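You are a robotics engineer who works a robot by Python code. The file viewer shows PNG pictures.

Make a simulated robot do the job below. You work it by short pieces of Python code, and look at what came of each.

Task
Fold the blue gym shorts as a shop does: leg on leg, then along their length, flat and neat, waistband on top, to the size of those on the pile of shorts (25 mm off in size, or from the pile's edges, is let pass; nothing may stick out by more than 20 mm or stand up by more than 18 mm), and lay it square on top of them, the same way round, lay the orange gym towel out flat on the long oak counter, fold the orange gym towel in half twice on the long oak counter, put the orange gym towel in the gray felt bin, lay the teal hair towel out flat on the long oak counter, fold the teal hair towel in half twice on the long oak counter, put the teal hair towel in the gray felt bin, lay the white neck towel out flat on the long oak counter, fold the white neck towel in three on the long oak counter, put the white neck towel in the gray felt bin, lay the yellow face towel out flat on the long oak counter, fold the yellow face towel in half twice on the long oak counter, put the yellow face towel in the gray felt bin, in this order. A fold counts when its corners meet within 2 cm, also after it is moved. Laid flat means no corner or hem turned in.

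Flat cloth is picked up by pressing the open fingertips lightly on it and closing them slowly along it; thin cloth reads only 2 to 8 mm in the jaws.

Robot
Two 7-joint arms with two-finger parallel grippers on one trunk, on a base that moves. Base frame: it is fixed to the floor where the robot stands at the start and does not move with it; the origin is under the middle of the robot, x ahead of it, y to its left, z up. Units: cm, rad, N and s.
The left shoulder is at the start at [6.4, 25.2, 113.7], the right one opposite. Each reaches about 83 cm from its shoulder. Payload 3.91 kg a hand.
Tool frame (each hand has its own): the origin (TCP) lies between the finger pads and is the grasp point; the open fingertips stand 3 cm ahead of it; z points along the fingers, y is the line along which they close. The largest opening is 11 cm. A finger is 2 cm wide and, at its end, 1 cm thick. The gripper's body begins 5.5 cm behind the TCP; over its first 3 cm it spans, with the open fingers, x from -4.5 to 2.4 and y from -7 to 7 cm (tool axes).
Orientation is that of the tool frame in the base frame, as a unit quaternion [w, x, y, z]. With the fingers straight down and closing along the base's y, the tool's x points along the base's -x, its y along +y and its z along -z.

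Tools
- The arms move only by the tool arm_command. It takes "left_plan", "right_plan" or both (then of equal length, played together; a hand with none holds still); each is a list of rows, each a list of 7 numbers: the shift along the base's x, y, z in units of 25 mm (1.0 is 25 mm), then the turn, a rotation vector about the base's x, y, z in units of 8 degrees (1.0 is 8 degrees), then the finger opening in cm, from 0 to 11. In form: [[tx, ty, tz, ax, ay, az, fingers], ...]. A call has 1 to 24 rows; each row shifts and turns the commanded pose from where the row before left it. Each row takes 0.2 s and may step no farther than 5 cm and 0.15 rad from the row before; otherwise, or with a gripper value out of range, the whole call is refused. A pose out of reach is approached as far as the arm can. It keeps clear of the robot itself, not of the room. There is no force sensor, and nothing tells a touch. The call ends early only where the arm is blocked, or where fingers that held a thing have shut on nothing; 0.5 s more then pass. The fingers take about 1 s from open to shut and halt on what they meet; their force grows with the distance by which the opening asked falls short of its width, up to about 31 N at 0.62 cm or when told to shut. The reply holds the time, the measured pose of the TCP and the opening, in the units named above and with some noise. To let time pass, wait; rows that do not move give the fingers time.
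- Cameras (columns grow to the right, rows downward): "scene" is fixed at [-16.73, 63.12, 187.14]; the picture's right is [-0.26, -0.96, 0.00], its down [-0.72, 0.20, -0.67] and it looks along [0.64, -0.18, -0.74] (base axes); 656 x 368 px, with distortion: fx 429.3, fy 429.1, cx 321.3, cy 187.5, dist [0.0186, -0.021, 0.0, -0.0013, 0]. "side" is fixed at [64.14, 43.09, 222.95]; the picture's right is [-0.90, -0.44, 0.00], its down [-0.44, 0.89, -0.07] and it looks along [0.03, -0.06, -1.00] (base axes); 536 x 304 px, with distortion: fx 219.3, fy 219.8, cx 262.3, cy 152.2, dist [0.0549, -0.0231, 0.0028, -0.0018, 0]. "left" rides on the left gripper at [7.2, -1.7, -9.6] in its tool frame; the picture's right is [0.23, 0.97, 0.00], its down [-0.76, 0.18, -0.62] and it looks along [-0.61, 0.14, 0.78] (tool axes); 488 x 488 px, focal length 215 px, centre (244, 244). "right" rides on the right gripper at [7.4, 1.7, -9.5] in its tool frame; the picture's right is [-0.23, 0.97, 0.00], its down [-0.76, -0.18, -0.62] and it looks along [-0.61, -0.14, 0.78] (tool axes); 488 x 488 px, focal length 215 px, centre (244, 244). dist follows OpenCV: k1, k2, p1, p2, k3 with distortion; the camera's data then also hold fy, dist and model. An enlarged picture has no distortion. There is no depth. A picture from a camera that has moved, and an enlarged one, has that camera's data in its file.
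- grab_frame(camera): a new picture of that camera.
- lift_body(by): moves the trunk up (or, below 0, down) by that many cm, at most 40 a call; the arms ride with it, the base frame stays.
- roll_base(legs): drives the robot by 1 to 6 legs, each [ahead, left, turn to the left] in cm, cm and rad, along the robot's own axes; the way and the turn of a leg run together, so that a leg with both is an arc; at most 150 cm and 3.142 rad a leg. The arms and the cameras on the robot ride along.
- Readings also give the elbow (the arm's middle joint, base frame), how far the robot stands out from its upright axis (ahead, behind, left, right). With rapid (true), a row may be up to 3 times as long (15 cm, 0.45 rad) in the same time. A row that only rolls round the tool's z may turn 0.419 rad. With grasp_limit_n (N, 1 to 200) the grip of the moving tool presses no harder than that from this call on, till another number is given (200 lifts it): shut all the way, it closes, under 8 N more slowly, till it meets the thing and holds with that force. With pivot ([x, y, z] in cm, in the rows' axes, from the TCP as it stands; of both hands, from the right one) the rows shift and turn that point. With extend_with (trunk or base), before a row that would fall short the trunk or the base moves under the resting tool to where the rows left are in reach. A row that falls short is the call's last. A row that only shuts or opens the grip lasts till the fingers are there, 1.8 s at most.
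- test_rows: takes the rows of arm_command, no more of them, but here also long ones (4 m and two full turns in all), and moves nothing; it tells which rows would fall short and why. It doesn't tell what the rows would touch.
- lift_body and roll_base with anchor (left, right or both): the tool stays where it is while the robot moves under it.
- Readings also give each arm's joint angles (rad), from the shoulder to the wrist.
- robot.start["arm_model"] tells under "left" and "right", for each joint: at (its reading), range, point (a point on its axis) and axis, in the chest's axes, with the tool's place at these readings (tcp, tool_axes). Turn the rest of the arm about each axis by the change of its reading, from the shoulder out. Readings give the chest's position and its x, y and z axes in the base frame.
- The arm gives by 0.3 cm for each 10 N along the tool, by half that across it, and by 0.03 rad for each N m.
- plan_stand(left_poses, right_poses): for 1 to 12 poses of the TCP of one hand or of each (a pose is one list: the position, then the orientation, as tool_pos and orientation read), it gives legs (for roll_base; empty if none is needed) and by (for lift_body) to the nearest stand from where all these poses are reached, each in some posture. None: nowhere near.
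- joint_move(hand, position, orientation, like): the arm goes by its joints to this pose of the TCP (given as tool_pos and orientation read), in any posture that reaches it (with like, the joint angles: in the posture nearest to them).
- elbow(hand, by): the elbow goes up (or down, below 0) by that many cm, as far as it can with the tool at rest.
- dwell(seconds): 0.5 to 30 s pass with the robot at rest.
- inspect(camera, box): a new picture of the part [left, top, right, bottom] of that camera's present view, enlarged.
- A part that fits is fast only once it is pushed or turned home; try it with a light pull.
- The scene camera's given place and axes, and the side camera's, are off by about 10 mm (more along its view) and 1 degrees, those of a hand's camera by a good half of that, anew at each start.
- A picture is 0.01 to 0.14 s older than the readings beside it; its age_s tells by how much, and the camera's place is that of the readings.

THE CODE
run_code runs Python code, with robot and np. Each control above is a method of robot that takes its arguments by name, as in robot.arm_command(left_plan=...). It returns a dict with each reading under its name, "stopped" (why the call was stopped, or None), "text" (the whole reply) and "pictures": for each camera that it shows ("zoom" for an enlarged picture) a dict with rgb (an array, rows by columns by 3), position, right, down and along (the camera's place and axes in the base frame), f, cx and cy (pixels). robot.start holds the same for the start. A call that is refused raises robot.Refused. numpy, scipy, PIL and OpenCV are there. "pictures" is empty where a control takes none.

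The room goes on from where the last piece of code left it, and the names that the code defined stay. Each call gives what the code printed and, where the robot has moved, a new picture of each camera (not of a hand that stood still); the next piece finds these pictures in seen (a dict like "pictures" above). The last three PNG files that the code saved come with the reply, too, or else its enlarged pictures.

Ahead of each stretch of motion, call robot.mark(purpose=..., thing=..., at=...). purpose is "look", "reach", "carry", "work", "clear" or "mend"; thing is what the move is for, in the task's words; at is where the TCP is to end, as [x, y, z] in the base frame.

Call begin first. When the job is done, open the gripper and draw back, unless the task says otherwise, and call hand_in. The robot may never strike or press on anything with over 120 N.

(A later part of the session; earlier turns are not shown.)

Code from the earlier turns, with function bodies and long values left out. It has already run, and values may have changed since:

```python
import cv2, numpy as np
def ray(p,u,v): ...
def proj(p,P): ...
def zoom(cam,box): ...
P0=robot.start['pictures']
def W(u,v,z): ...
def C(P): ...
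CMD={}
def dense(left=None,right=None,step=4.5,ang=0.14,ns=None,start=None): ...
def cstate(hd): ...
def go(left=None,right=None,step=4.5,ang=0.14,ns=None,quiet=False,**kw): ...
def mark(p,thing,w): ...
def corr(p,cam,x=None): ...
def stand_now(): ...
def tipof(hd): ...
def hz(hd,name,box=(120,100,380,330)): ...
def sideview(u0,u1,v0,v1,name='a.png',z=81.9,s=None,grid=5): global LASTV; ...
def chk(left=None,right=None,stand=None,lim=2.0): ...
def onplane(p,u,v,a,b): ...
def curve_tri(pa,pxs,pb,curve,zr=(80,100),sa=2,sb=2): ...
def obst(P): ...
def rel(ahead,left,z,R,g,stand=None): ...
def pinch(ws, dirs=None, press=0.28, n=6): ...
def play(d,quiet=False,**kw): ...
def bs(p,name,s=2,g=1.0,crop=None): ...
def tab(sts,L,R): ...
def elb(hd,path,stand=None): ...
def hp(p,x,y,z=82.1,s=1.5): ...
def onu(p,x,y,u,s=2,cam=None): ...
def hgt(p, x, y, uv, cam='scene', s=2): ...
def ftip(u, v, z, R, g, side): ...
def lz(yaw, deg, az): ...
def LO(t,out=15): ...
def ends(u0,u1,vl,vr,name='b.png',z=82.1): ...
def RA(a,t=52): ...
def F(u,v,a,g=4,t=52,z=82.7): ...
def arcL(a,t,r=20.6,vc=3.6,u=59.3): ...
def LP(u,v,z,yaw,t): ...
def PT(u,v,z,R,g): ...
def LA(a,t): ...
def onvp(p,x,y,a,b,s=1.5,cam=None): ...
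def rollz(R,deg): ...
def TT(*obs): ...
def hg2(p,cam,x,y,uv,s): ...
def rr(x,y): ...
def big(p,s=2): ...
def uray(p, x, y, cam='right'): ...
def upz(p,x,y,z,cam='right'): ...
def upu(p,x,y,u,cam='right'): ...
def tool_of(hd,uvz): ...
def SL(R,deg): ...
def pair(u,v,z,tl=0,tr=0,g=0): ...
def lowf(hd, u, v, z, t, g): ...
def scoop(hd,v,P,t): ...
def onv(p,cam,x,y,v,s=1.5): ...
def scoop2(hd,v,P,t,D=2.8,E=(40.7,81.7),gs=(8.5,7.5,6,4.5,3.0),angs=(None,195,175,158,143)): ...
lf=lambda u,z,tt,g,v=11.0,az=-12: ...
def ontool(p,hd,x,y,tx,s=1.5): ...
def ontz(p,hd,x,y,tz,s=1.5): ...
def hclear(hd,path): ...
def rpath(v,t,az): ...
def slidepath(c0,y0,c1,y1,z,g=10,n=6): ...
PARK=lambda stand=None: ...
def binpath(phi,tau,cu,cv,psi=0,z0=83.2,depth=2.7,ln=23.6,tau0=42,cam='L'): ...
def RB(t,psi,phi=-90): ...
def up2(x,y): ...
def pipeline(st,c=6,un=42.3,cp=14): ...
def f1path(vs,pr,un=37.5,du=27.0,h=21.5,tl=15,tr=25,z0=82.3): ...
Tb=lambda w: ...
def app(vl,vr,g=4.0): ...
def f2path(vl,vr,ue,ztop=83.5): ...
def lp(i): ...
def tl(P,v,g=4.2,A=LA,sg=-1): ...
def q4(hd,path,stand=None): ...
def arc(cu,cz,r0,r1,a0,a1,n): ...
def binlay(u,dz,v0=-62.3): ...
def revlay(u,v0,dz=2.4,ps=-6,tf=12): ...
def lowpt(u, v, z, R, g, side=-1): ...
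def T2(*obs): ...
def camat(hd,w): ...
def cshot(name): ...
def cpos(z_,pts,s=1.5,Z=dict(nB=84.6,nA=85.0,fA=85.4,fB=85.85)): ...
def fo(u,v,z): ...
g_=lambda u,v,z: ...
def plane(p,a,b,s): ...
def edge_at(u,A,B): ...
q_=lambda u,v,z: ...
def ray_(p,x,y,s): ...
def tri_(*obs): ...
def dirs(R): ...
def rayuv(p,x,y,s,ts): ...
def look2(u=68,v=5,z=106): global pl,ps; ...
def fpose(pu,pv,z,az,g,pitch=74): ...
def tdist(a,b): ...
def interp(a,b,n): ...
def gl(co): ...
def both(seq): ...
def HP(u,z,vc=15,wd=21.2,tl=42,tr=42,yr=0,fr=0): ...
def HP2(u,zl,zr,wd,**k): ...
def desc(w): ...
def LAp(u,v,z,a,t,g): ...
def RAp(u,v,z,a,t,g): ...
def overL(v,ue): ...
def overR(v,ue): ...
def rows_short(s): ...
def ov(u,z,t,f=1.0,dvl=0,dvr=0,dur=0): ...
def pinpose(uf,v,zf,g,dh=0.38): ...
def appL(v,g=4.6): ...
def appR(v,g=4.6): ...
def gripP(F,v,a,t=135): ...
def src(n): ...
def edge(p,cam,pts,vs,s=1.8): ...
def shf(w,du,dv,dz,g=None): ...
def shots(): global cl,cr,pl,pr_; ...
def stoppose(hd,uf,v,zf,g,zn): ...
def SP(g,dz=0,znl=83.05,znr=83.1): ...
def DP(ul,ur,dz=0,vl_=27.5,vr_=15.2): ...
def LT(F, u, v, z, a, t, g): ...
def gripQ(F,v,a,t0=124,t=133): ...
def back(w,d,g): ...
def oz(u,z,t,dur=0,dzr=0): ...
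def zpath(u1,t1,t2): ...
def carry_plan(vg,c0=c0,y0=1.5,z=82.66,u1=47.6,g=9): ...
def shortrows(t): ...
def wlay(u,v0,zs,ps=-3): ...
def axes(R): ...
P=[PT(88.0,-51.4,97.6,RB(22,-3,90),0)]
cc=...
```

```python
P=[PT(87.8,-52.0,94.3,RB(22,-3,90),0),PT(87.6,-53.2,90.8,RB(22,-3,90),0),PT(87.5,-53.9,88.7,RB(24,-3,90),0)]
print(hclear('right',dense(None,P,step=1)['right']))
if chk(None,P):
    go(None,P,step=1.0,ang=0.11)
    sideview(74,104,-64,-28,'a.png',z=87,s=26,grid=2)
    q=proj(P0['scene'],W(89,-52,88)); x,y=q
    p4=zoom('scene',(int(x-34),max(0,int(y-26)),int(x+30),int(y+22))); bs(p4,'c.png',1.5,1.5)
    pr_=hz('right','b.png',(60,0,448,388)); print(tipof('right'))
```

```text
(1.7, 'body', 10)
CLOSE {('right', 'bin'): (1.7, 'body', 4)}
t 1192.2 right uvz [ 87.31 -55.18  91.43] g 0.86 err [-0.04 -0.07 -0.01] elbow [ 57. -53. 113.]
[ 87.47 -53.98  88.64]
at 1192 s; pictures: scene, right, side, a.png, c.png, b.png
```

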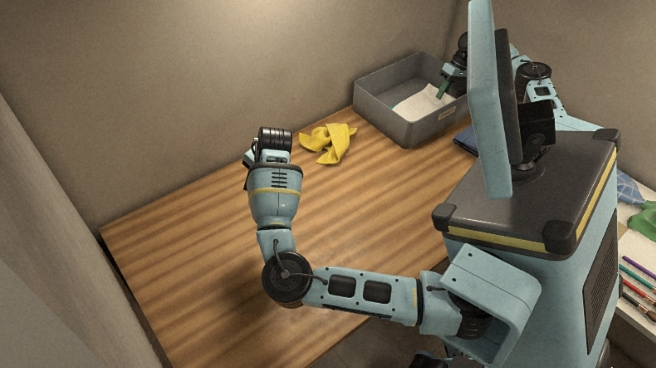

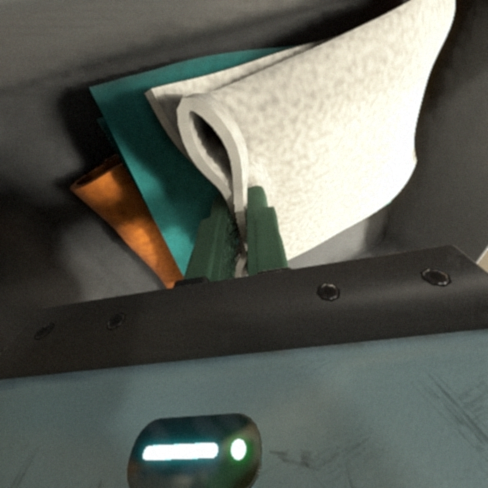

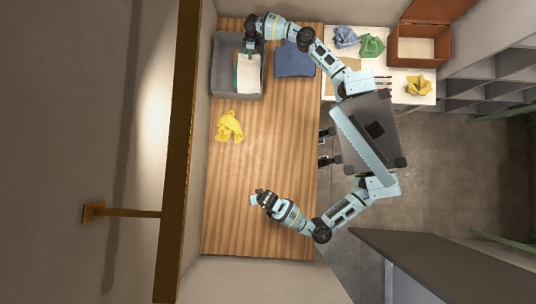

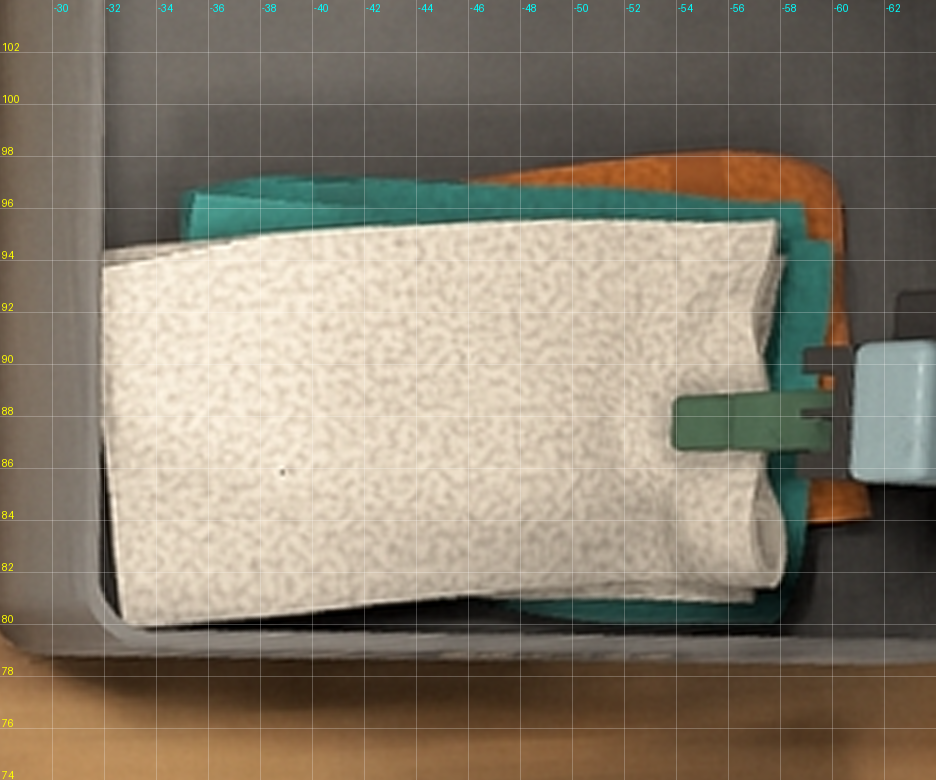

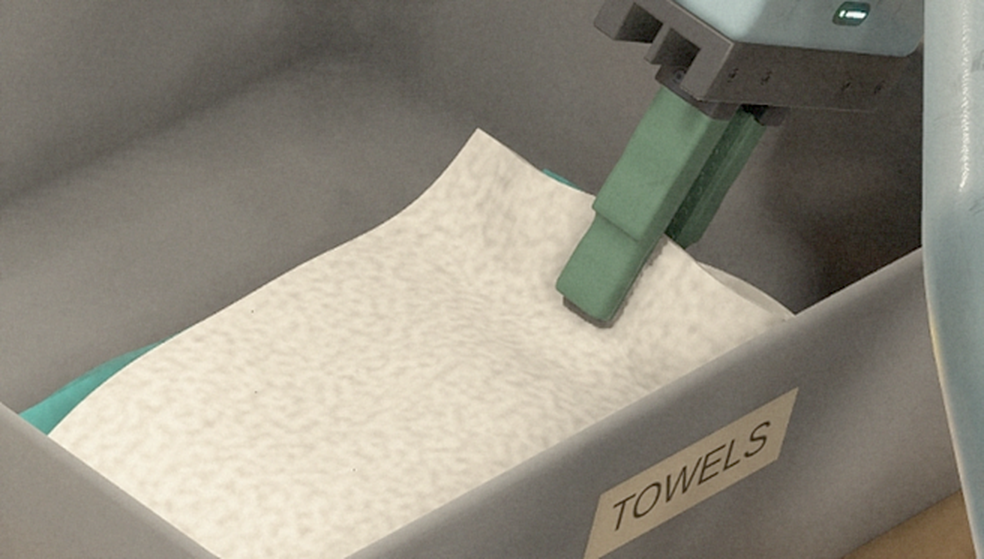

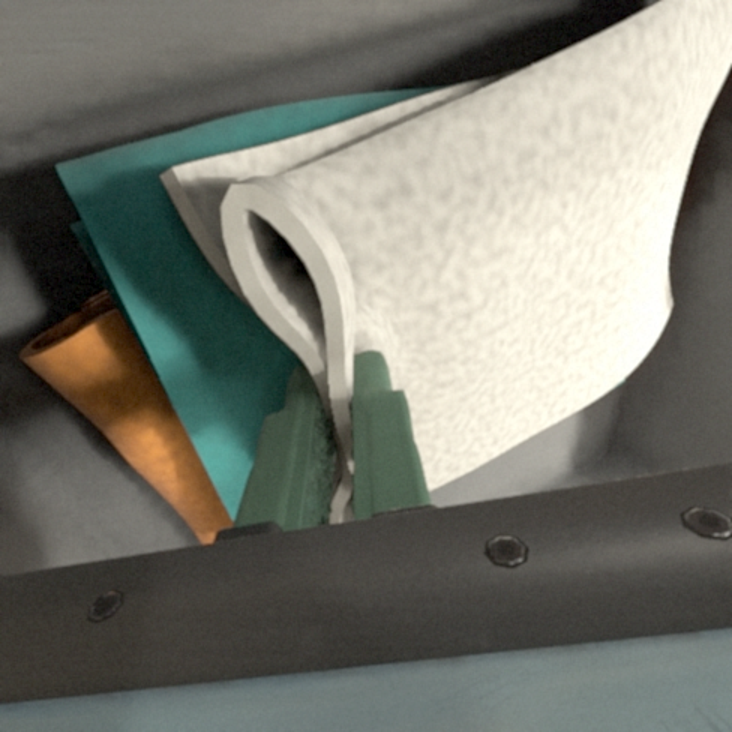

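```python
P=[ftip(87.5,-53.5,88.8,RB(18,-3,90),2.2,1),ftip(87.5,-53.6,88.7,RB(11,-3,90),3.6,1),ftip(87.5,-53.6,88.7,RB(5,-3,90),4.9,1)]
Q=[ftip(87.5,-53.5,91.8,RB(4,-3,90),4.9,1),PT(89,-55,98,RB(2,-8,90),4.9)]
print(hclear('right',dense(None,P+Q,step=1)['right']))
if chk(None,P+Q):
    mark('clear','white neck towel',Q[-1]); go(None,P+Q,step=[1,1,1,1.5,3])
    sideview(74,104,-64,-28,'a.png',z=87,s=26,grid=2)
    p4=zoom('scene',(int(x-34),max(0,int(y-26)),int(x+30),int(y+22))); bs(p4,'c.png',1.5,1.5)
    pr_=hz('right','b.png',(130,0,430,300))
```

```text
(2.0, 'body', 0)
t 1195.2 right uvz [ 88.59 -55.12 100.94] g 4.91 err [ 0.01 -0.01 -0.03] elbow [ 55. -55. 117.]
at 1195 s; pictures: scene, right, side, a.png, c.png, b.png
```

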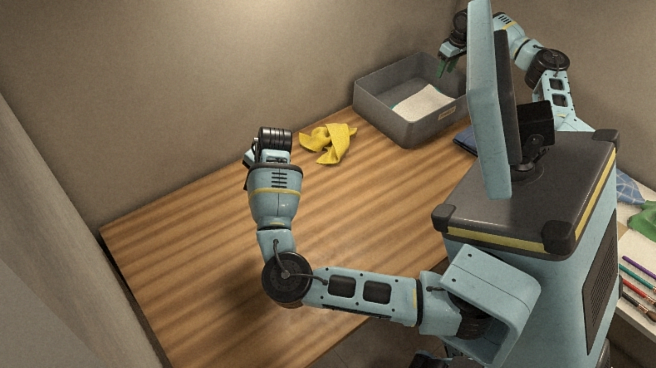

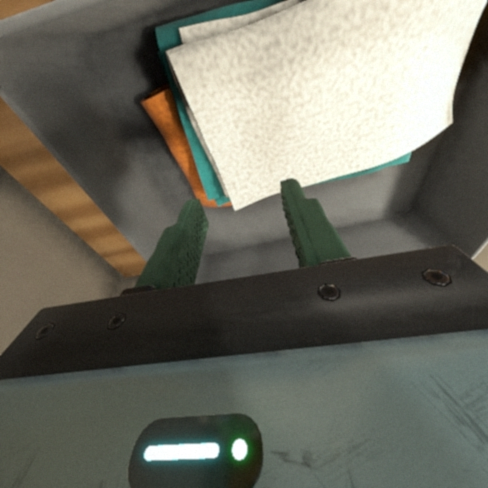

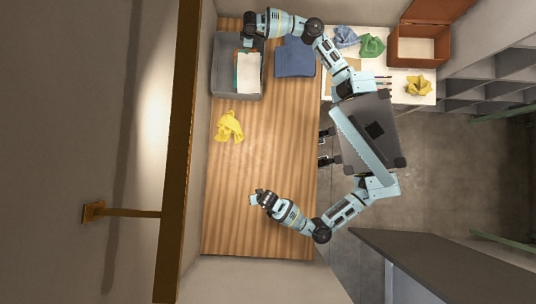

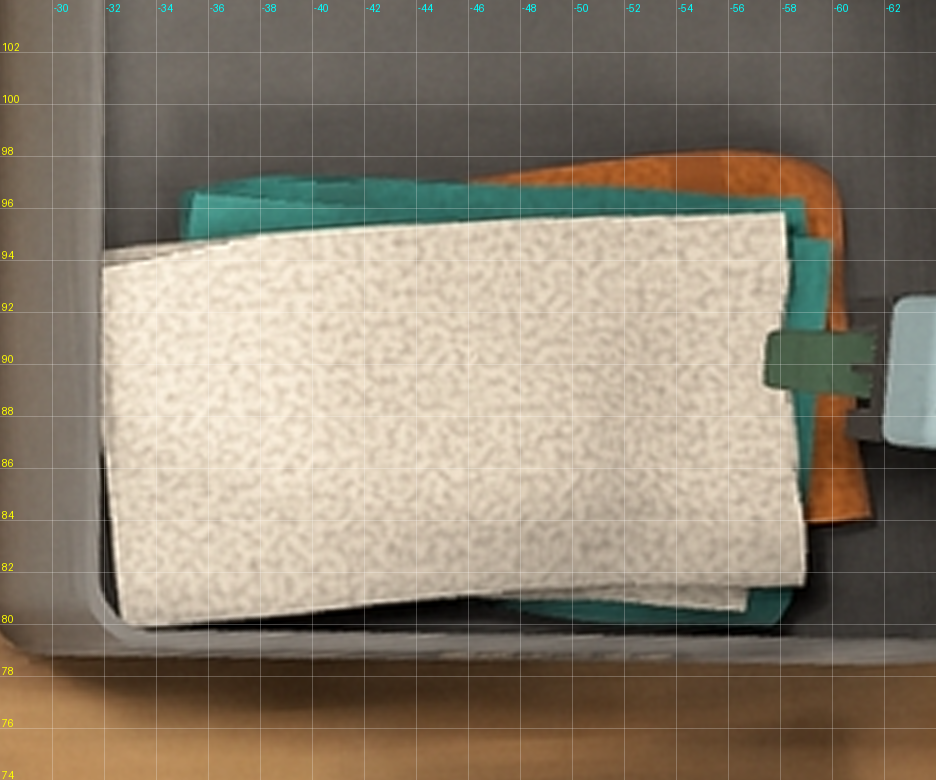

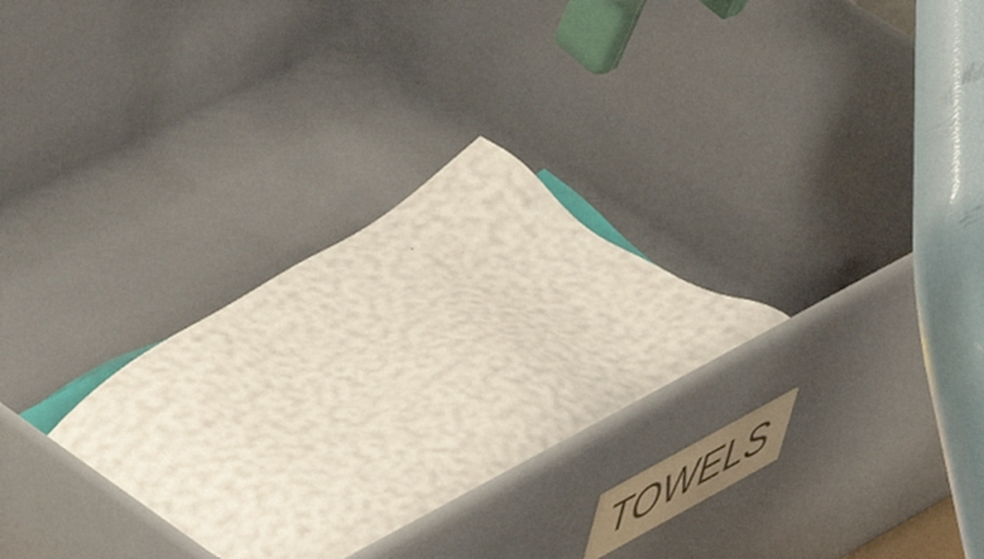

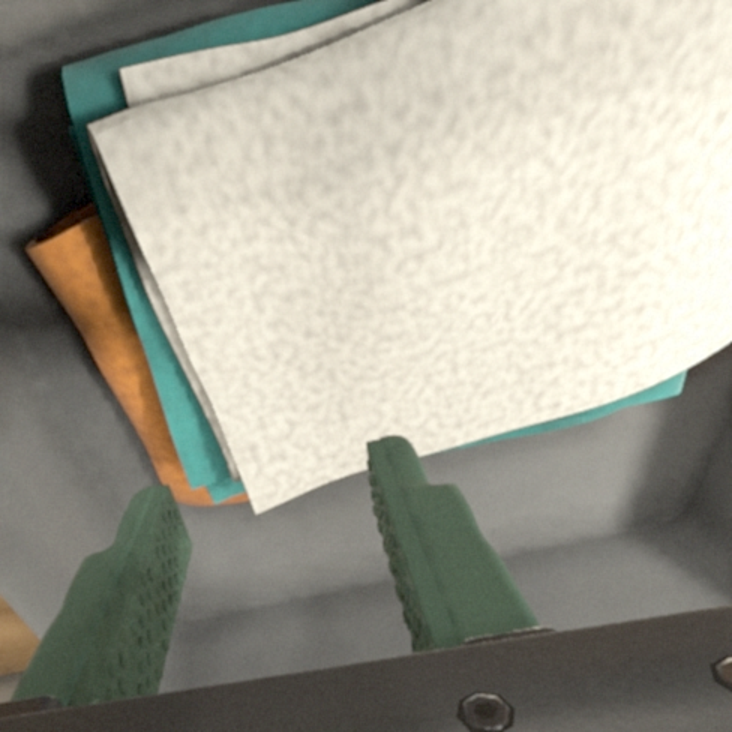

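```python
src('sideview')
z1=zoom('right',(140,0,230,90)); bs(z1,'b.png',1.6,1.0)
z2=zoom('right',(185,150,265,230)); bs(z2,'c.png',1.6,1.0)
sideview(78,99,-63,-52,'a.png',z=87,s=44,grid=1)
```

```text
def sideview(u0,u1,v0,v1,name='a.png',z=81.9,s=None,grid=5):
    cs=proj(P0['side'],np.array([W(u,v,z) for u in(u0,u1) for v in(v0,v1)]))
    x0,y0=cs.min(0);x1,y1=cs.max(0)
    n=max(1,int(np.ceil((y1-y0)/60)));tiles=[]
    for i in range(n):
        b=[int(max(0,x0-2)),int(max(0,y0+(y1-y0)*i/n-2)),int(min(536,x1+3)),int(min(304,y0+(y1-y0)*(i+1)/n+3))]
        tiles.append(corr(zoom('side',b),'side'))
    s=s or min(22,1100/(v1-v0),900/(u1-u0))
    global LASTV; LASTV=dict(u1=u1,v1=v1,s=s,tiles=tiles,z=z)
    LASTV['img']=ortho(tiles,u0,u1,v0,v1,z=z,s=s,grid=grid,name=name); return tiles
at 1195 s; pictures: b.png, c.png, a.png
```

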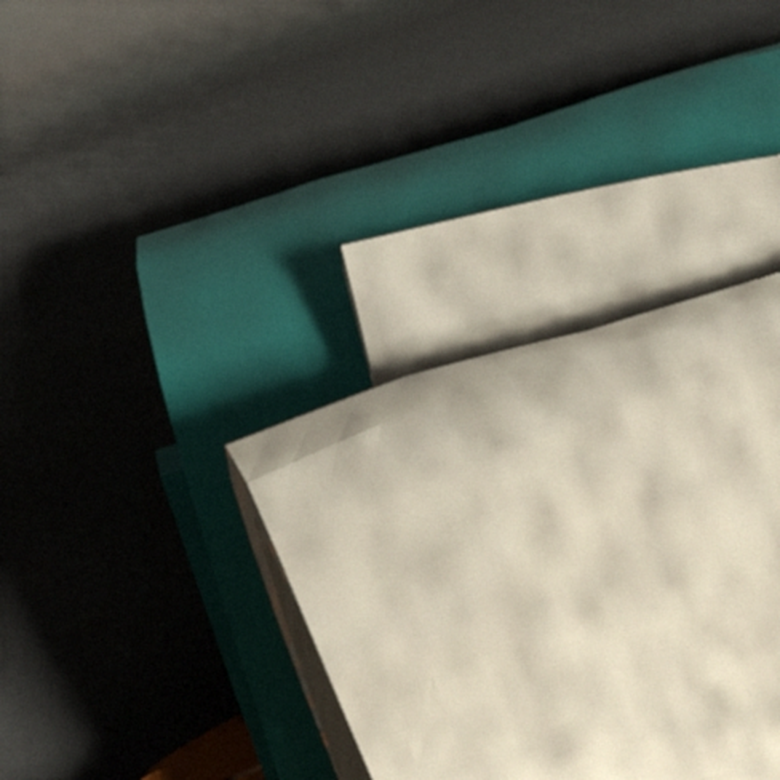

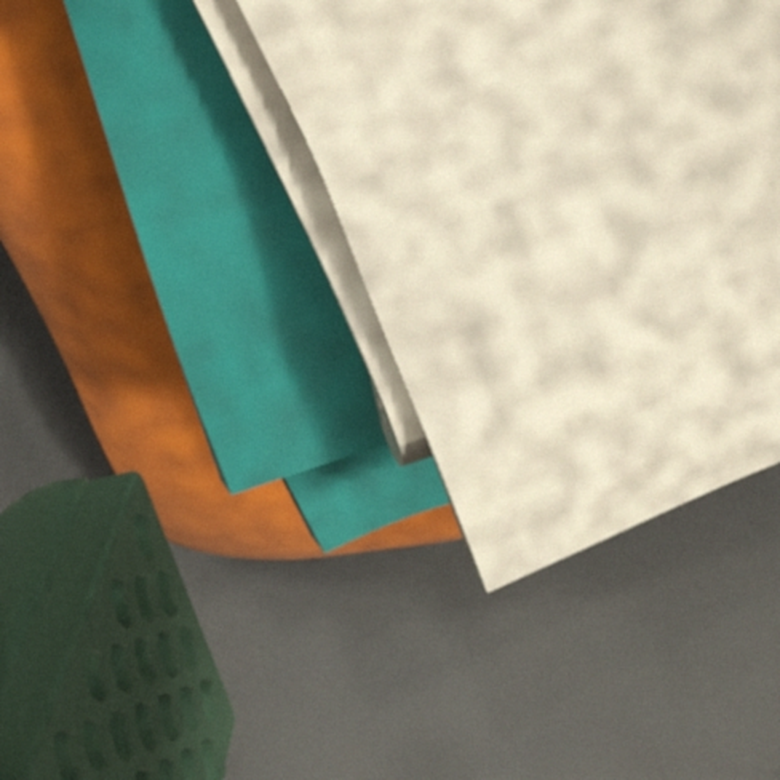

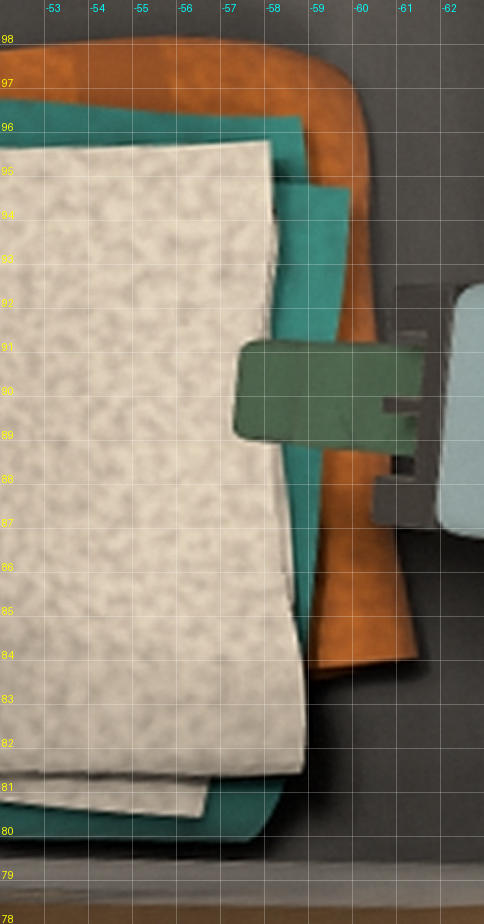

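```python
SC=np.array(LASTV['tiles'][0]['position']); print(C(SC))
def TS(p,cam,x,y,s,u,v,z):
    o,d=ray(corr(p,cam),(x+.5)/s-.5,(y+.5)/s-.5); d=d/np.linalg.norm(d)
    d2=W(u,v,z)-SC; d2/=np.linalg.norm(d2)
    M1=np.eye(3)-np.outer(d,d);M2=np.eye(3)-np.outer(d2,d2)
    X=np.linalg.solve(M1+M2,M1@o+M2@SC); return C(X).round(2),round(float(np.linalg.norm(M1@(X-o))),2)
def sv(x,y): return LASTV['u1']-y/LASTV['s'],LASTV['v1']-x/LASTV['s'],LASTV['z']
print('flap front',TS(z1,'right',342,245,1.6,*sv(201,817)))
print('A front',TS(z1,'right',226,445,1.6,*sv(303,772)))
print('top back',TS(z2,'right',488,592,1.6,*sv(270,141)))
print('teal top',TS(z2,'right',231,493,1.6,*sv(350,187)),'teal 2',TS(z2,'right',326,551,1.6,*sv(302,116)))
for z in (87.3,87.8,88.3,88.8): print('B',z,hp(corr(z2,'right'),403,462,z,1.6).round(2))
```

```text
[ 75.94802857  14.54502078 222.59973369]
flap front (array([ 80.29, -57.  ,  86.23]), 0.17)
A front (array([ 81.21, -58.1 ,  88.49]), 0.19)
top back (array([ 95.47, -57.04,  88.87]), 0.09)
teal top (array([ 94.77, -60.11,  86.55]), 0.08) teal 2 (array([ 96.51, -59.46,  85.72]), 0.1)
B 87.3 [ 94.39 -57.7 ]
B 87.8 [ 94.08 -57.61]
B 88.3 [ 93.76 -57.52]
B 88.8 [ 93.45 -57.43]
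at 1195 s; pictures: none, as the robot has not moved
```

```python
P=[PT(88,-42,101,RB(2,-4,90),4.9),PT(87.5,-31.5,99.5,RB(0,-2,90),4.9)]
if chk(None,P):
    mark('clear','white neck towel',P[-1]); go(None,P,step=3.5)
    z1=zoom('right',(130,0,330,200)); bs(z1,'b.png',1.8,1.4)
    sideview(84,112,-28,6,'a.png',z=83,grid=2)
    print(camat('right',CMD['right']))
```

```text
t 1197.4 right uvz [ 87.33 -31.46 102.5 ] g 4.91 err [-0.06  0.04  0.  ] elbow [ 61. -48. 120.]
[ 79.7 -29.8 111.7]
at 1197 s; pictures: scene, right, side, b.png, a.png
```

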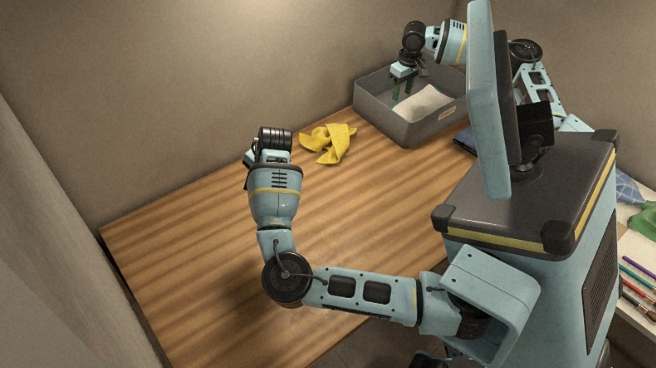

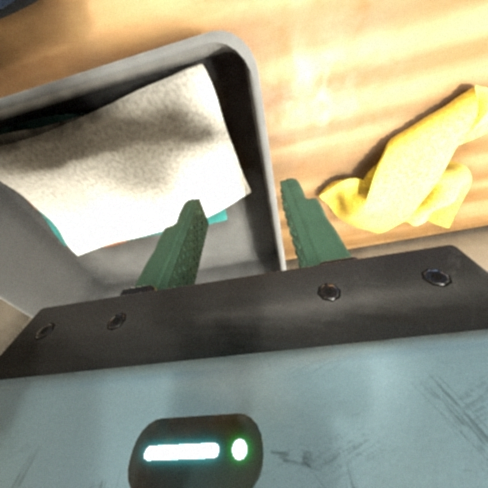

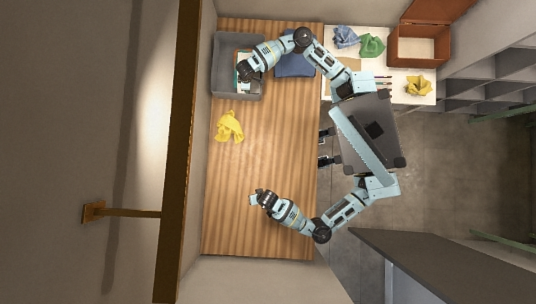

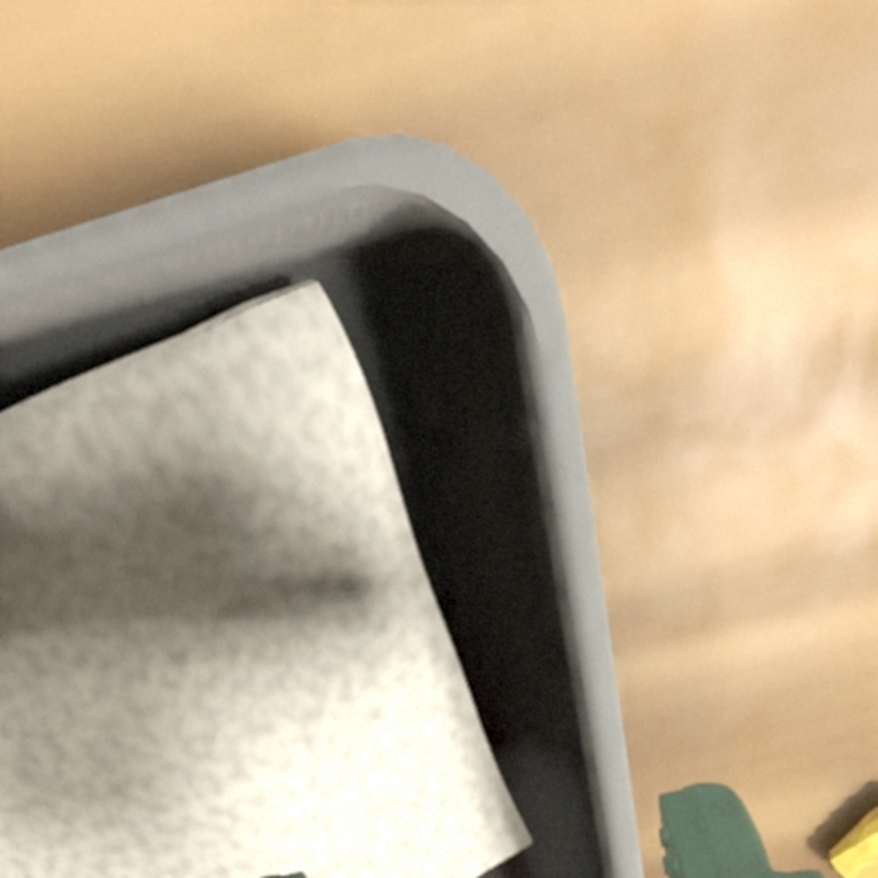

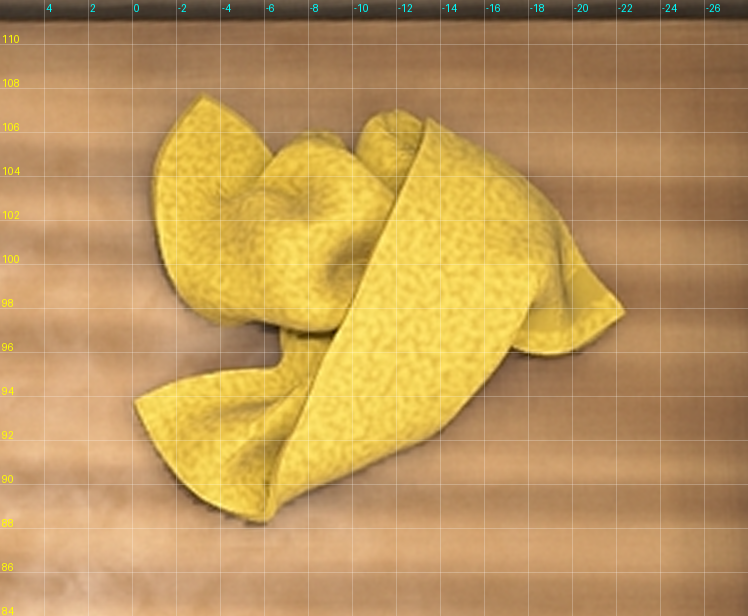

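```python
zt0=z1
P=[PT(87.5,-26.0,98.5,RB(0,-2,90),4.9)]
if chk(None,P):
    mark('clear','white neck towel',P[-1]); go(None,P,step=3.5)
    pf=corr(zoom('right',(0,0,488,488)),'right'); x,y=proj(pf,W(84,-33,84.5)); print(x,y)
    z1=zoom('right',(int(x-55),max(0,int(y-60)),int(x+55),int(y+50))); bs(z1,'b.png',1.8,2.0)
    x,y=proj(pf,W(92,-32,84.5))
    z2=zoom('right',(int(x-45),max(0,int(y-45)),int(x+45),int(y+45))); bs(z2,'c.png',1.8,2.0)
```

```text
t 1198.4 right uvz [ 87.4  -25.94 101.52] g 4.91 err [-0.    0.06  0.02] elbow [ 63. -45. 120.]
172.69092638039098 128.90708088684056
at 1198 s; pictures: scene, right, side, b.png, c.png
```

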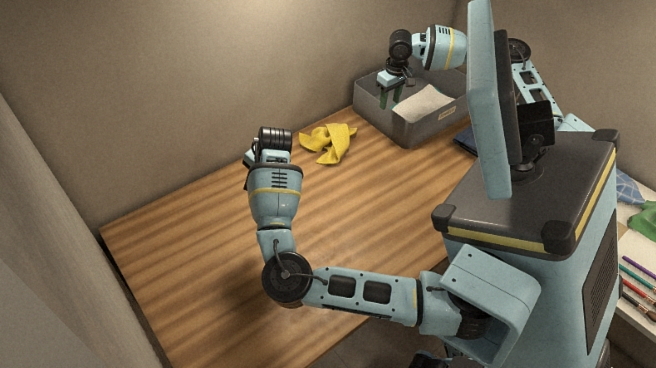

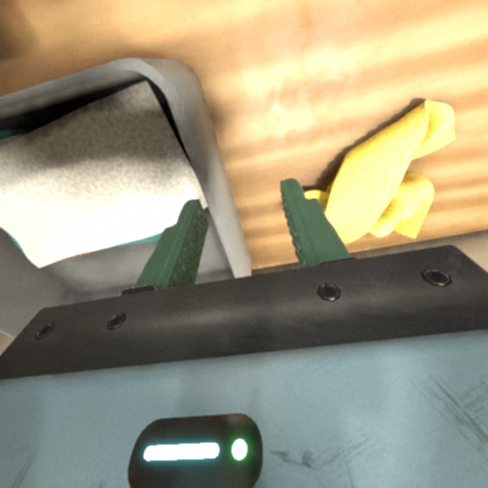

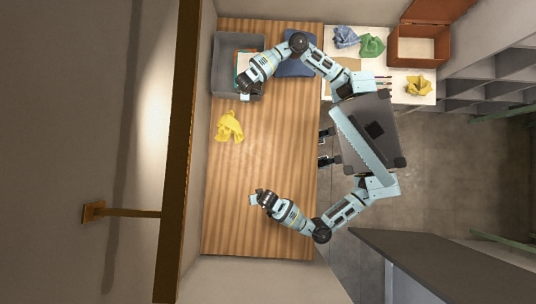

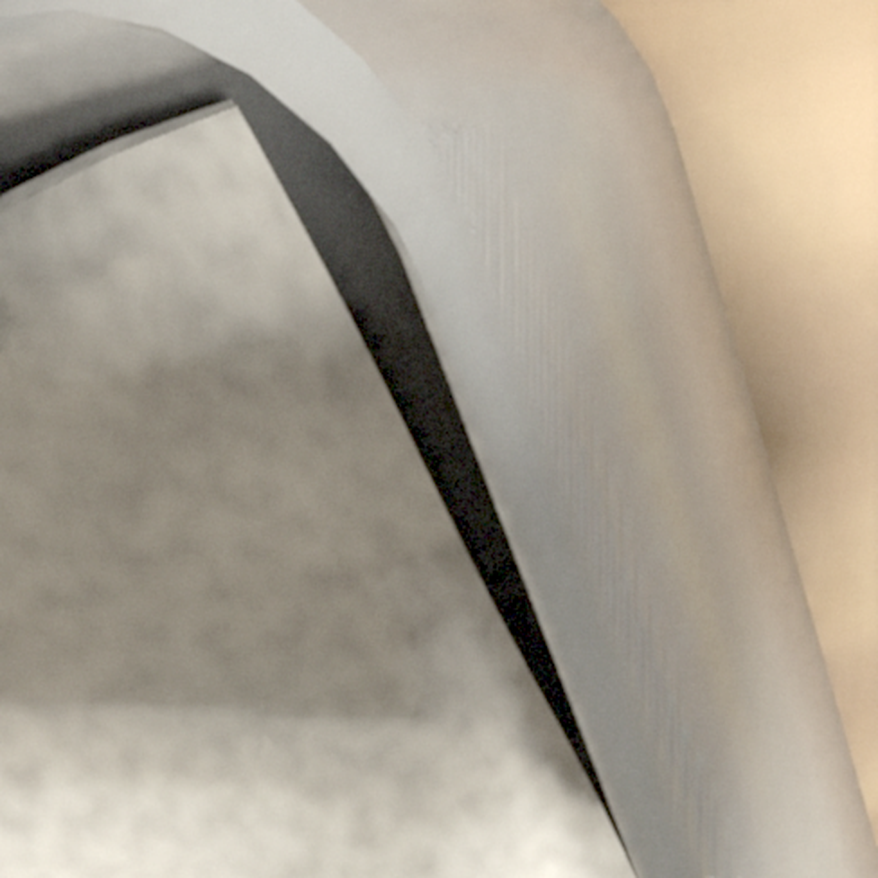

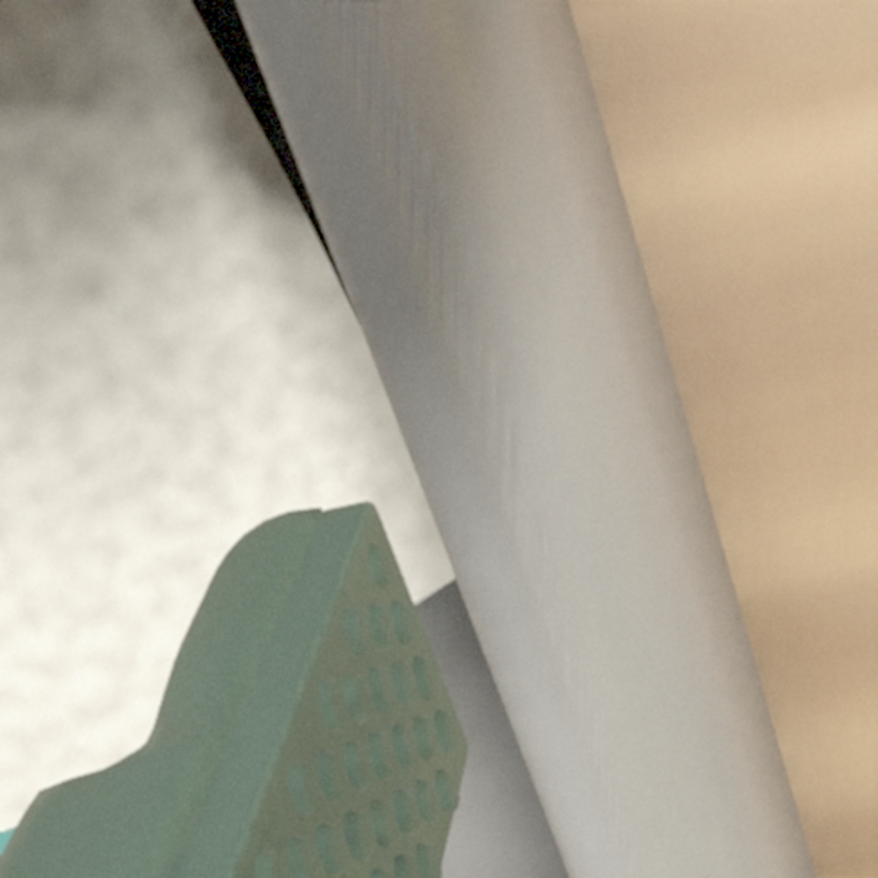

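```python
import linecache
print(stand_now())
for w in ('left','right'): print(w, cstate(w) if False else '')
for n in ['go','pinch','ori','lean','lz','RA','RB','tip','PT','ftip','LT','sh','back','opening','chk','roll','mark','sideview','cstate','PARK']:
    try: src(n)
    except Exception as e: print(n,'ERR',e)
```

```text
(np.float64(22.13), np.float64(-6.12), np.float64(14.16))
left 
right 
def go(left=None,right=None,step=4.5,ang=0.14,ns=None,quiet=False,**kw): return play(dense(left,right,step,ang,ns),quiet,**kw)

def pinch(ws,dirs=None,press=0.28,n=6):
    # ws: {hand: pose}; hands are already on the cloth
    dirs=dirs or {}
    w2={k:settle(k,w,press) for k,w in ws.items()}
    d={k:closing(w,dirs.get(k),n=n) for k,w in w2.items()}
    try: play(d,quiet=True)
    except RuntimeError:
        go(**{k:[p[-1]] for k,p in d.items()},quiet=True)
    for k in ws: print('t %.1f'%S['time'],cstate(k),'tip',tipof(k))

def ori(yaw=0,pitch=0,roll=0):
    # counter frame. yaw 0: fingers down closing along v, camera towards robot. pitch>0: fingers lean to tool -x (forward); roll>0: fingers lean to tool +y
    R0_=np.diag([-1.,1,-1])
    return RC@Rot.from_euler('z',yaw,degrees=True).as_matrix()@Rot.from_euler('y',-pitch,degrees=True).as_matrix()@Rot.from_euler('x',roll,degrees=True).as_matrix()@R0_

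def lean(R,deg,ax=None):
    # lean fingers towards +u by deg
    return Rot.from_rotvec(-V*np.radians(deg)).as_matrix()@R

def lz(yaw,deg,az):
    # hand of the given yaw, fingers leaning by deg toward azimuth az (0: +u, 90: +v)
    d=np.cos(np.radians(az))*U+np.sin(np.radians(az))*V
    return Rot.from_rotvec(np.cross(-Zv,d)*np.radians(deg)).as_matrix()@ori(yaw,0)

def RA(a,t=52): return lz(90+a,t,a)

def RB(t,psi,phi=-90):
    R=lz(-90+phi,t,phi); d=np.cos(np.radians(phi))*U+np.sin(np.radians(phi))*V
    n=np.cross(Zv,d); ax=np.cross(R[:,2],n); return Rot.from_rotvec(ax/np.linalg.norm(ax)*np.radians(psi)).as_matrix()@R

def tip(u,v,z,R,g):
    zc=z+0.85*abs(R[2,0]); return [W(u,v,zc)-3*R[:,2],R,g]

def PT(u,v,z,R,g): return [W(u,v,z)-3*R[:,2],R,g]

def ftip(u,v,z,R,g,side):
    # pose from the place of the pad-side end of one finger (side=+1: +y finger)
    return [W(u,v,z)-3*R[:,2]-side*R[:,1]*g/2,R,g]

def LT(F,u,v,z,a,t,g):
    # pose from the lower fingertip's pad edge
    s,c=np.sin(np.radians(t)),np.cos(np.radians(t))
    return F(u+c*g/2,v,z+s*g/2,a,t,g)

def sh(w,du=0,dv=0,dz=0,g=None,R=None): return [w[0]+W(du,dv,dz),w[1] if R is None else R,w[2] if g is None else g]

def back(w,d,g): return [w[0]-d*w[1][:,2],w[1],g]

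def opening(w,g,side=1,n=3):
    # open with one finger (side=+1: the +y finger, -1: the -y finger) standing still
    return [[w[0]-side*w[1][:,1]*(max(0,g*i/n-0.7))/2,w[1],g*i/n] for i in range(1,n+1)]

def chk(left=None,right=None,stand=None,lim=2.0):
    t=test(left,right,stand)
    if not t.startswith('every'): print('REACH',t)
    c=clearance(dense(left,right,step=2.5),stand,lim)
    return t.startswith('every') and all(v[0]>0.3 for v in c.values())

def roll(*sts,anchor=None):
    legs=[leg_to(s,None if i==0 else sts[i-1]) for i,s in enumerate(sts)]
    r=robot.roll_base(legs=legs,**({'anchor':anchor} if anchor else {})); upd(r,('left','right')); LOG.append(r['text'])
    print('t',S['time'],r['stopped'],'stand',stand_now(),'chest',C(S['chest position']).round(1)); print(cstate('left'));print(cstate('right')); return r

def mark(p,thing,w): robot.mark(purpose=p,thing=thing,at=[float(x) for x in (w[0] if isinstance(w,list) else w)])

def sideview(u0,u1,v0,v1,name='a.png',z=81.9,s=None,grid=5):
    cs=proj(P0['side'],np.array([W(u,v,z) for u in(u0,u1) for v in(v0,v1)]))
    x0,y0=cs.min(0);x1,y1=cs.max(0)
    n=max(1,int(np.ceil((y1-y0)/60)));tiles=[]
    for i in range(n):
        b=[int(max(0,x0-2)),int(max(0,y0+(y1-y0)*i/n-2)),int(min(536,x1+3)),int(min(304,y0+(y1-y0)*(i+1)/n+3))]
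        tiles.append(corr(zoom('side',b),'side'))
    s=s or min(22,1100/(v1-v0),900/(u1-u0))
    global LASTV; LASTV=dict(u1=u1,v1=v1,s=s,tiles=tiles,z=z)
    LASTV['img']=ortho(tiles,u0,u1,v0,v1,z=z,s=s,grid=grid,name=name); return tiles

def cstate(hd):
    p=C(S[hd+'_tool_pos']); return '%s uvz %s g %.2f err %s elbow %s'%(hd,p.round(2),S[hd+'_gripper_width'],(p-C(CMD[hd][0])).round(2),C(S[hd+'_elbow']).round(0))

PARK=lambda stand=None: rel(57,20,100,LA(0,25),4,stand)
at 1198 s; pictures: none, as the robot has not moved
```

```python
sideview(80,112,-30,8,'a.png',z=82.5,s=26)
c=proj(P0['scene'],W(98,-11,82.5))
ps=zoom('scene',(int(c[0]-45),int(c[1]-32),int(c[0]+45),int(c[1]+32))); bs(ps,'b.png',1.6,1.0)
pr=zoom('right',(0,0,488,488)); bs(pr,'c.png',1.5,1.0)
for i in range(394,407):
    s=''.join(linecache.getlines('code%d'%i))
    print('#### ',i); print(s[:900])
```

```text
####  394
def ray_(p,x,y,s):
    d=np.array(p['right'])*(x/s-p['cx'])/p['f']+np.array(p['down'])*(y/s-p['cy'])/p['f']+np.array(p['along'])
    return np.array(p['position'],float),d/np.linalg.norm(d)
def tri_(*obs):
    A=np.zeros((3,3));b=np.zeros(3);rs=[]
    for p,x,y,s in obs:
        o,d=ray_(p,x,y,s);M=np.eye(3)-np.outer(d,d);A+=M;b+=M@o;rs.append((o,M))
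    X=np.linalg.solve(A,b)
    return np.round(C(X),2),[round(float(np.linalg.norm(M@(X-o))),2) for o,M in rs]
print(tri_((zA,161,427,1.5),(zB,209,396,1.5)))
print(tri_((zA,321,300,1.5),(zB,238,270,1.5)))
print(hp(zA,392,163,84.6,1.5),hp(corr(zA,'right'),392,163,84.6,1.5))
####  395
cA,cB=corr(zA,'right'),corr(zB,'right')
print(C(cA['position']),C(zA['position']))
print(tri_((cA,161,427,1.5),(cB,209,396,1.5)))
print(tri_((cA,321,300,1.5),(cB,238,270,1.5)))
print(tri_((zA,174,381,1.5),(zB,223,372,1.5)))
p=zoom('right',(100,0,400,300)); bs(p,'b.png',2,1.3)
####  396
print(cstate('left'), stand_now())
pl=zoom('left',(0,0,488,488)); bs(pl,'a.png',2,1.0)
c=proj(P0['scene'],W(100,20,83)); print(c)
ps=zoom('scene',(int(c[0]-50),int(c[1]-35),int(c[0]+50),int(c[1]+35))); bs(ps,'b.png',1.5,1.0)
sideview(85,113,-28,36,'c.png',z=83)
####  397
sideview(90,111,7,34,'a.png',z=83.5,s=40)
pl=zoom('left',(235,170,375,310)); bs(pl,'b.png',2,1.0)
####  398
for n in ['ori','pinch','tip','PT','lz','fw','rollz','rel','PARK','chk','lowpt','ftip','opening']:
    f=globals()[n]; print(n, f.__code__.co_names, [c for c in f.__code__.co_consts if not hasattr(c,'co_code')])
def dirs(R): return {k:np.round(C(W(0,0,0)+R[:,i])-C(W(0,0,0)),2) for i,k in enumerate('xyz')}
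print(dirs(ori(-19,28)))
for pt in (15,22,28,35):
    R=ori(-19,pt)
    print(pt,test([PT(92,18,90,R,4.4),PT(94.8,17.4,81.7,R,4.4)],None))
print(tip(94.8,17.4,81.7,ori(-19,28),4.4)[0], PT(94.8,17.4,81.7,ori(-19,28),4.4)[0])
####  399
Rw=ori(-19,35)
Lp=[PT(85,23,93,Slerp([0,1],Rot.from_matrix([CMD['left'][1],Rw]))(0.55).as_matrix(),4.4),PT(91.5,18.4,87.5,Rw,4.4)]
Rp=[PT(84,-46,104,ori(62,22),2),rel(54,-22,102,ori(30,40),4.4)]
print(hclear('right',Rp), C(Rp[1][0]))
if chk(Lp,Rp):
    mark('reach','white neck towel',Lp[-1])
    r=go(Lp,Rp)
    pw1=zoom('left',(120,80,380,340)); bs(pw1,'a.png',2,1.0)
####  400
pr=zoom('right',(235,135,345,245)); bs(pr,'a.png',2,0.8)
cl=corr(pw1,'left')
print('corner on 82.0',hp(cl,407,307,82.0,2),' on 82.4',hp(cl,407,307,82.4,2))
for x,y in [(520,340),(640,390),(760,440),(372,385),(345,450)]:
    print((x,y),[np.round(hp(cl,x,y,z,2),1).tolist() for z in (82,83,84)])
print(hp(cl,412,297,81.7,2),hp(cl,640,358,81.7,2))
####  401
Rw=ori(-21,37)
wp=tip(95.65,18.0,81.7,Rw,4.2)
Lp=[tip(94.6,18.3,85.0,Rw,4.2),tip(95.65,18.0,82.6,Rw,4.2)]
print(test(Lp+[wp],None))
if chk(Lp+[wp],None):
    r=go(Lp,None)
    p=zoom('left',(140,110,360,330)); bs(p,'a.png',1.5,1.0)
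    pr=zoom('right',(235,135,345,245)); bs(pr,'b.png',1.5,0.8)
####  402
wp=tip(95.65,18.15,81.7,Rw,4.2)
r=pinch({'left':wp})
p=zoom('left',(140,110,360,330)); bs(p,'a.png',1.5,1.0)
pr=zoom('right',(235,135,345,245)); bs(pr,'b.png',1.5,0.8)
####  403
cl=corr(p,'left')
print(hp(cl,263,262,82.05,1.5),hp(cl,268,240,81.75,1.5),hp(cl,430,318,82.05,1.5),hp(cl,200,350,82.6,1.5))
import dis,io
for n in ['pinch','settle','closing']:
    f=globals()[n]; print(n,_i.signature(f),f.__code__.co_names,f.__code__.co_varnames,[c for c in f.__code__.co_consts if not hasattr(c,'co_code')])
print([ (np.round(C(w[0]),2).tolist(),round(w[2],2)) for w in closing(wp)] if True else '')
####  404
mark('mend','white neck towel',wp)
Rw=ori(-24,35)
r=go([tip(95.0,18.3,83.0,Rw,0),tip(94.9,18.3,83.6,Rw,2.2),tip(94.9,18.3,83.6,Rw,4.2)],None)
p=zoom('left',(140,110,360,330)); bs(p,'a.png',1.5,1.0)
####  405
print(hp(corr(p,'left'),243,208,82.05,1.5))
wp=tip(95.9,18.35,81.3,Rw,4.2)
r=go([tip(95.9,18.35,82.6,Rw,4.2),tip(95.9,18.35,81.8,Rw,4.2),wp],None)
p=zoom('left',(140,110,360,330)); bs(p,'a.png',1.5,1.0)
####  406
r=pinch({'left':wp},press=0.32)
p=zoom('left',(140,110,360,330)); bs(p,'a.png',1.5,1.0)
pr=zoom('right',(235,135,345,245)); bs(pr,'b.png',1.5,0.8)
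at 1198 s; pictures: a.png, b.png, c.png
```

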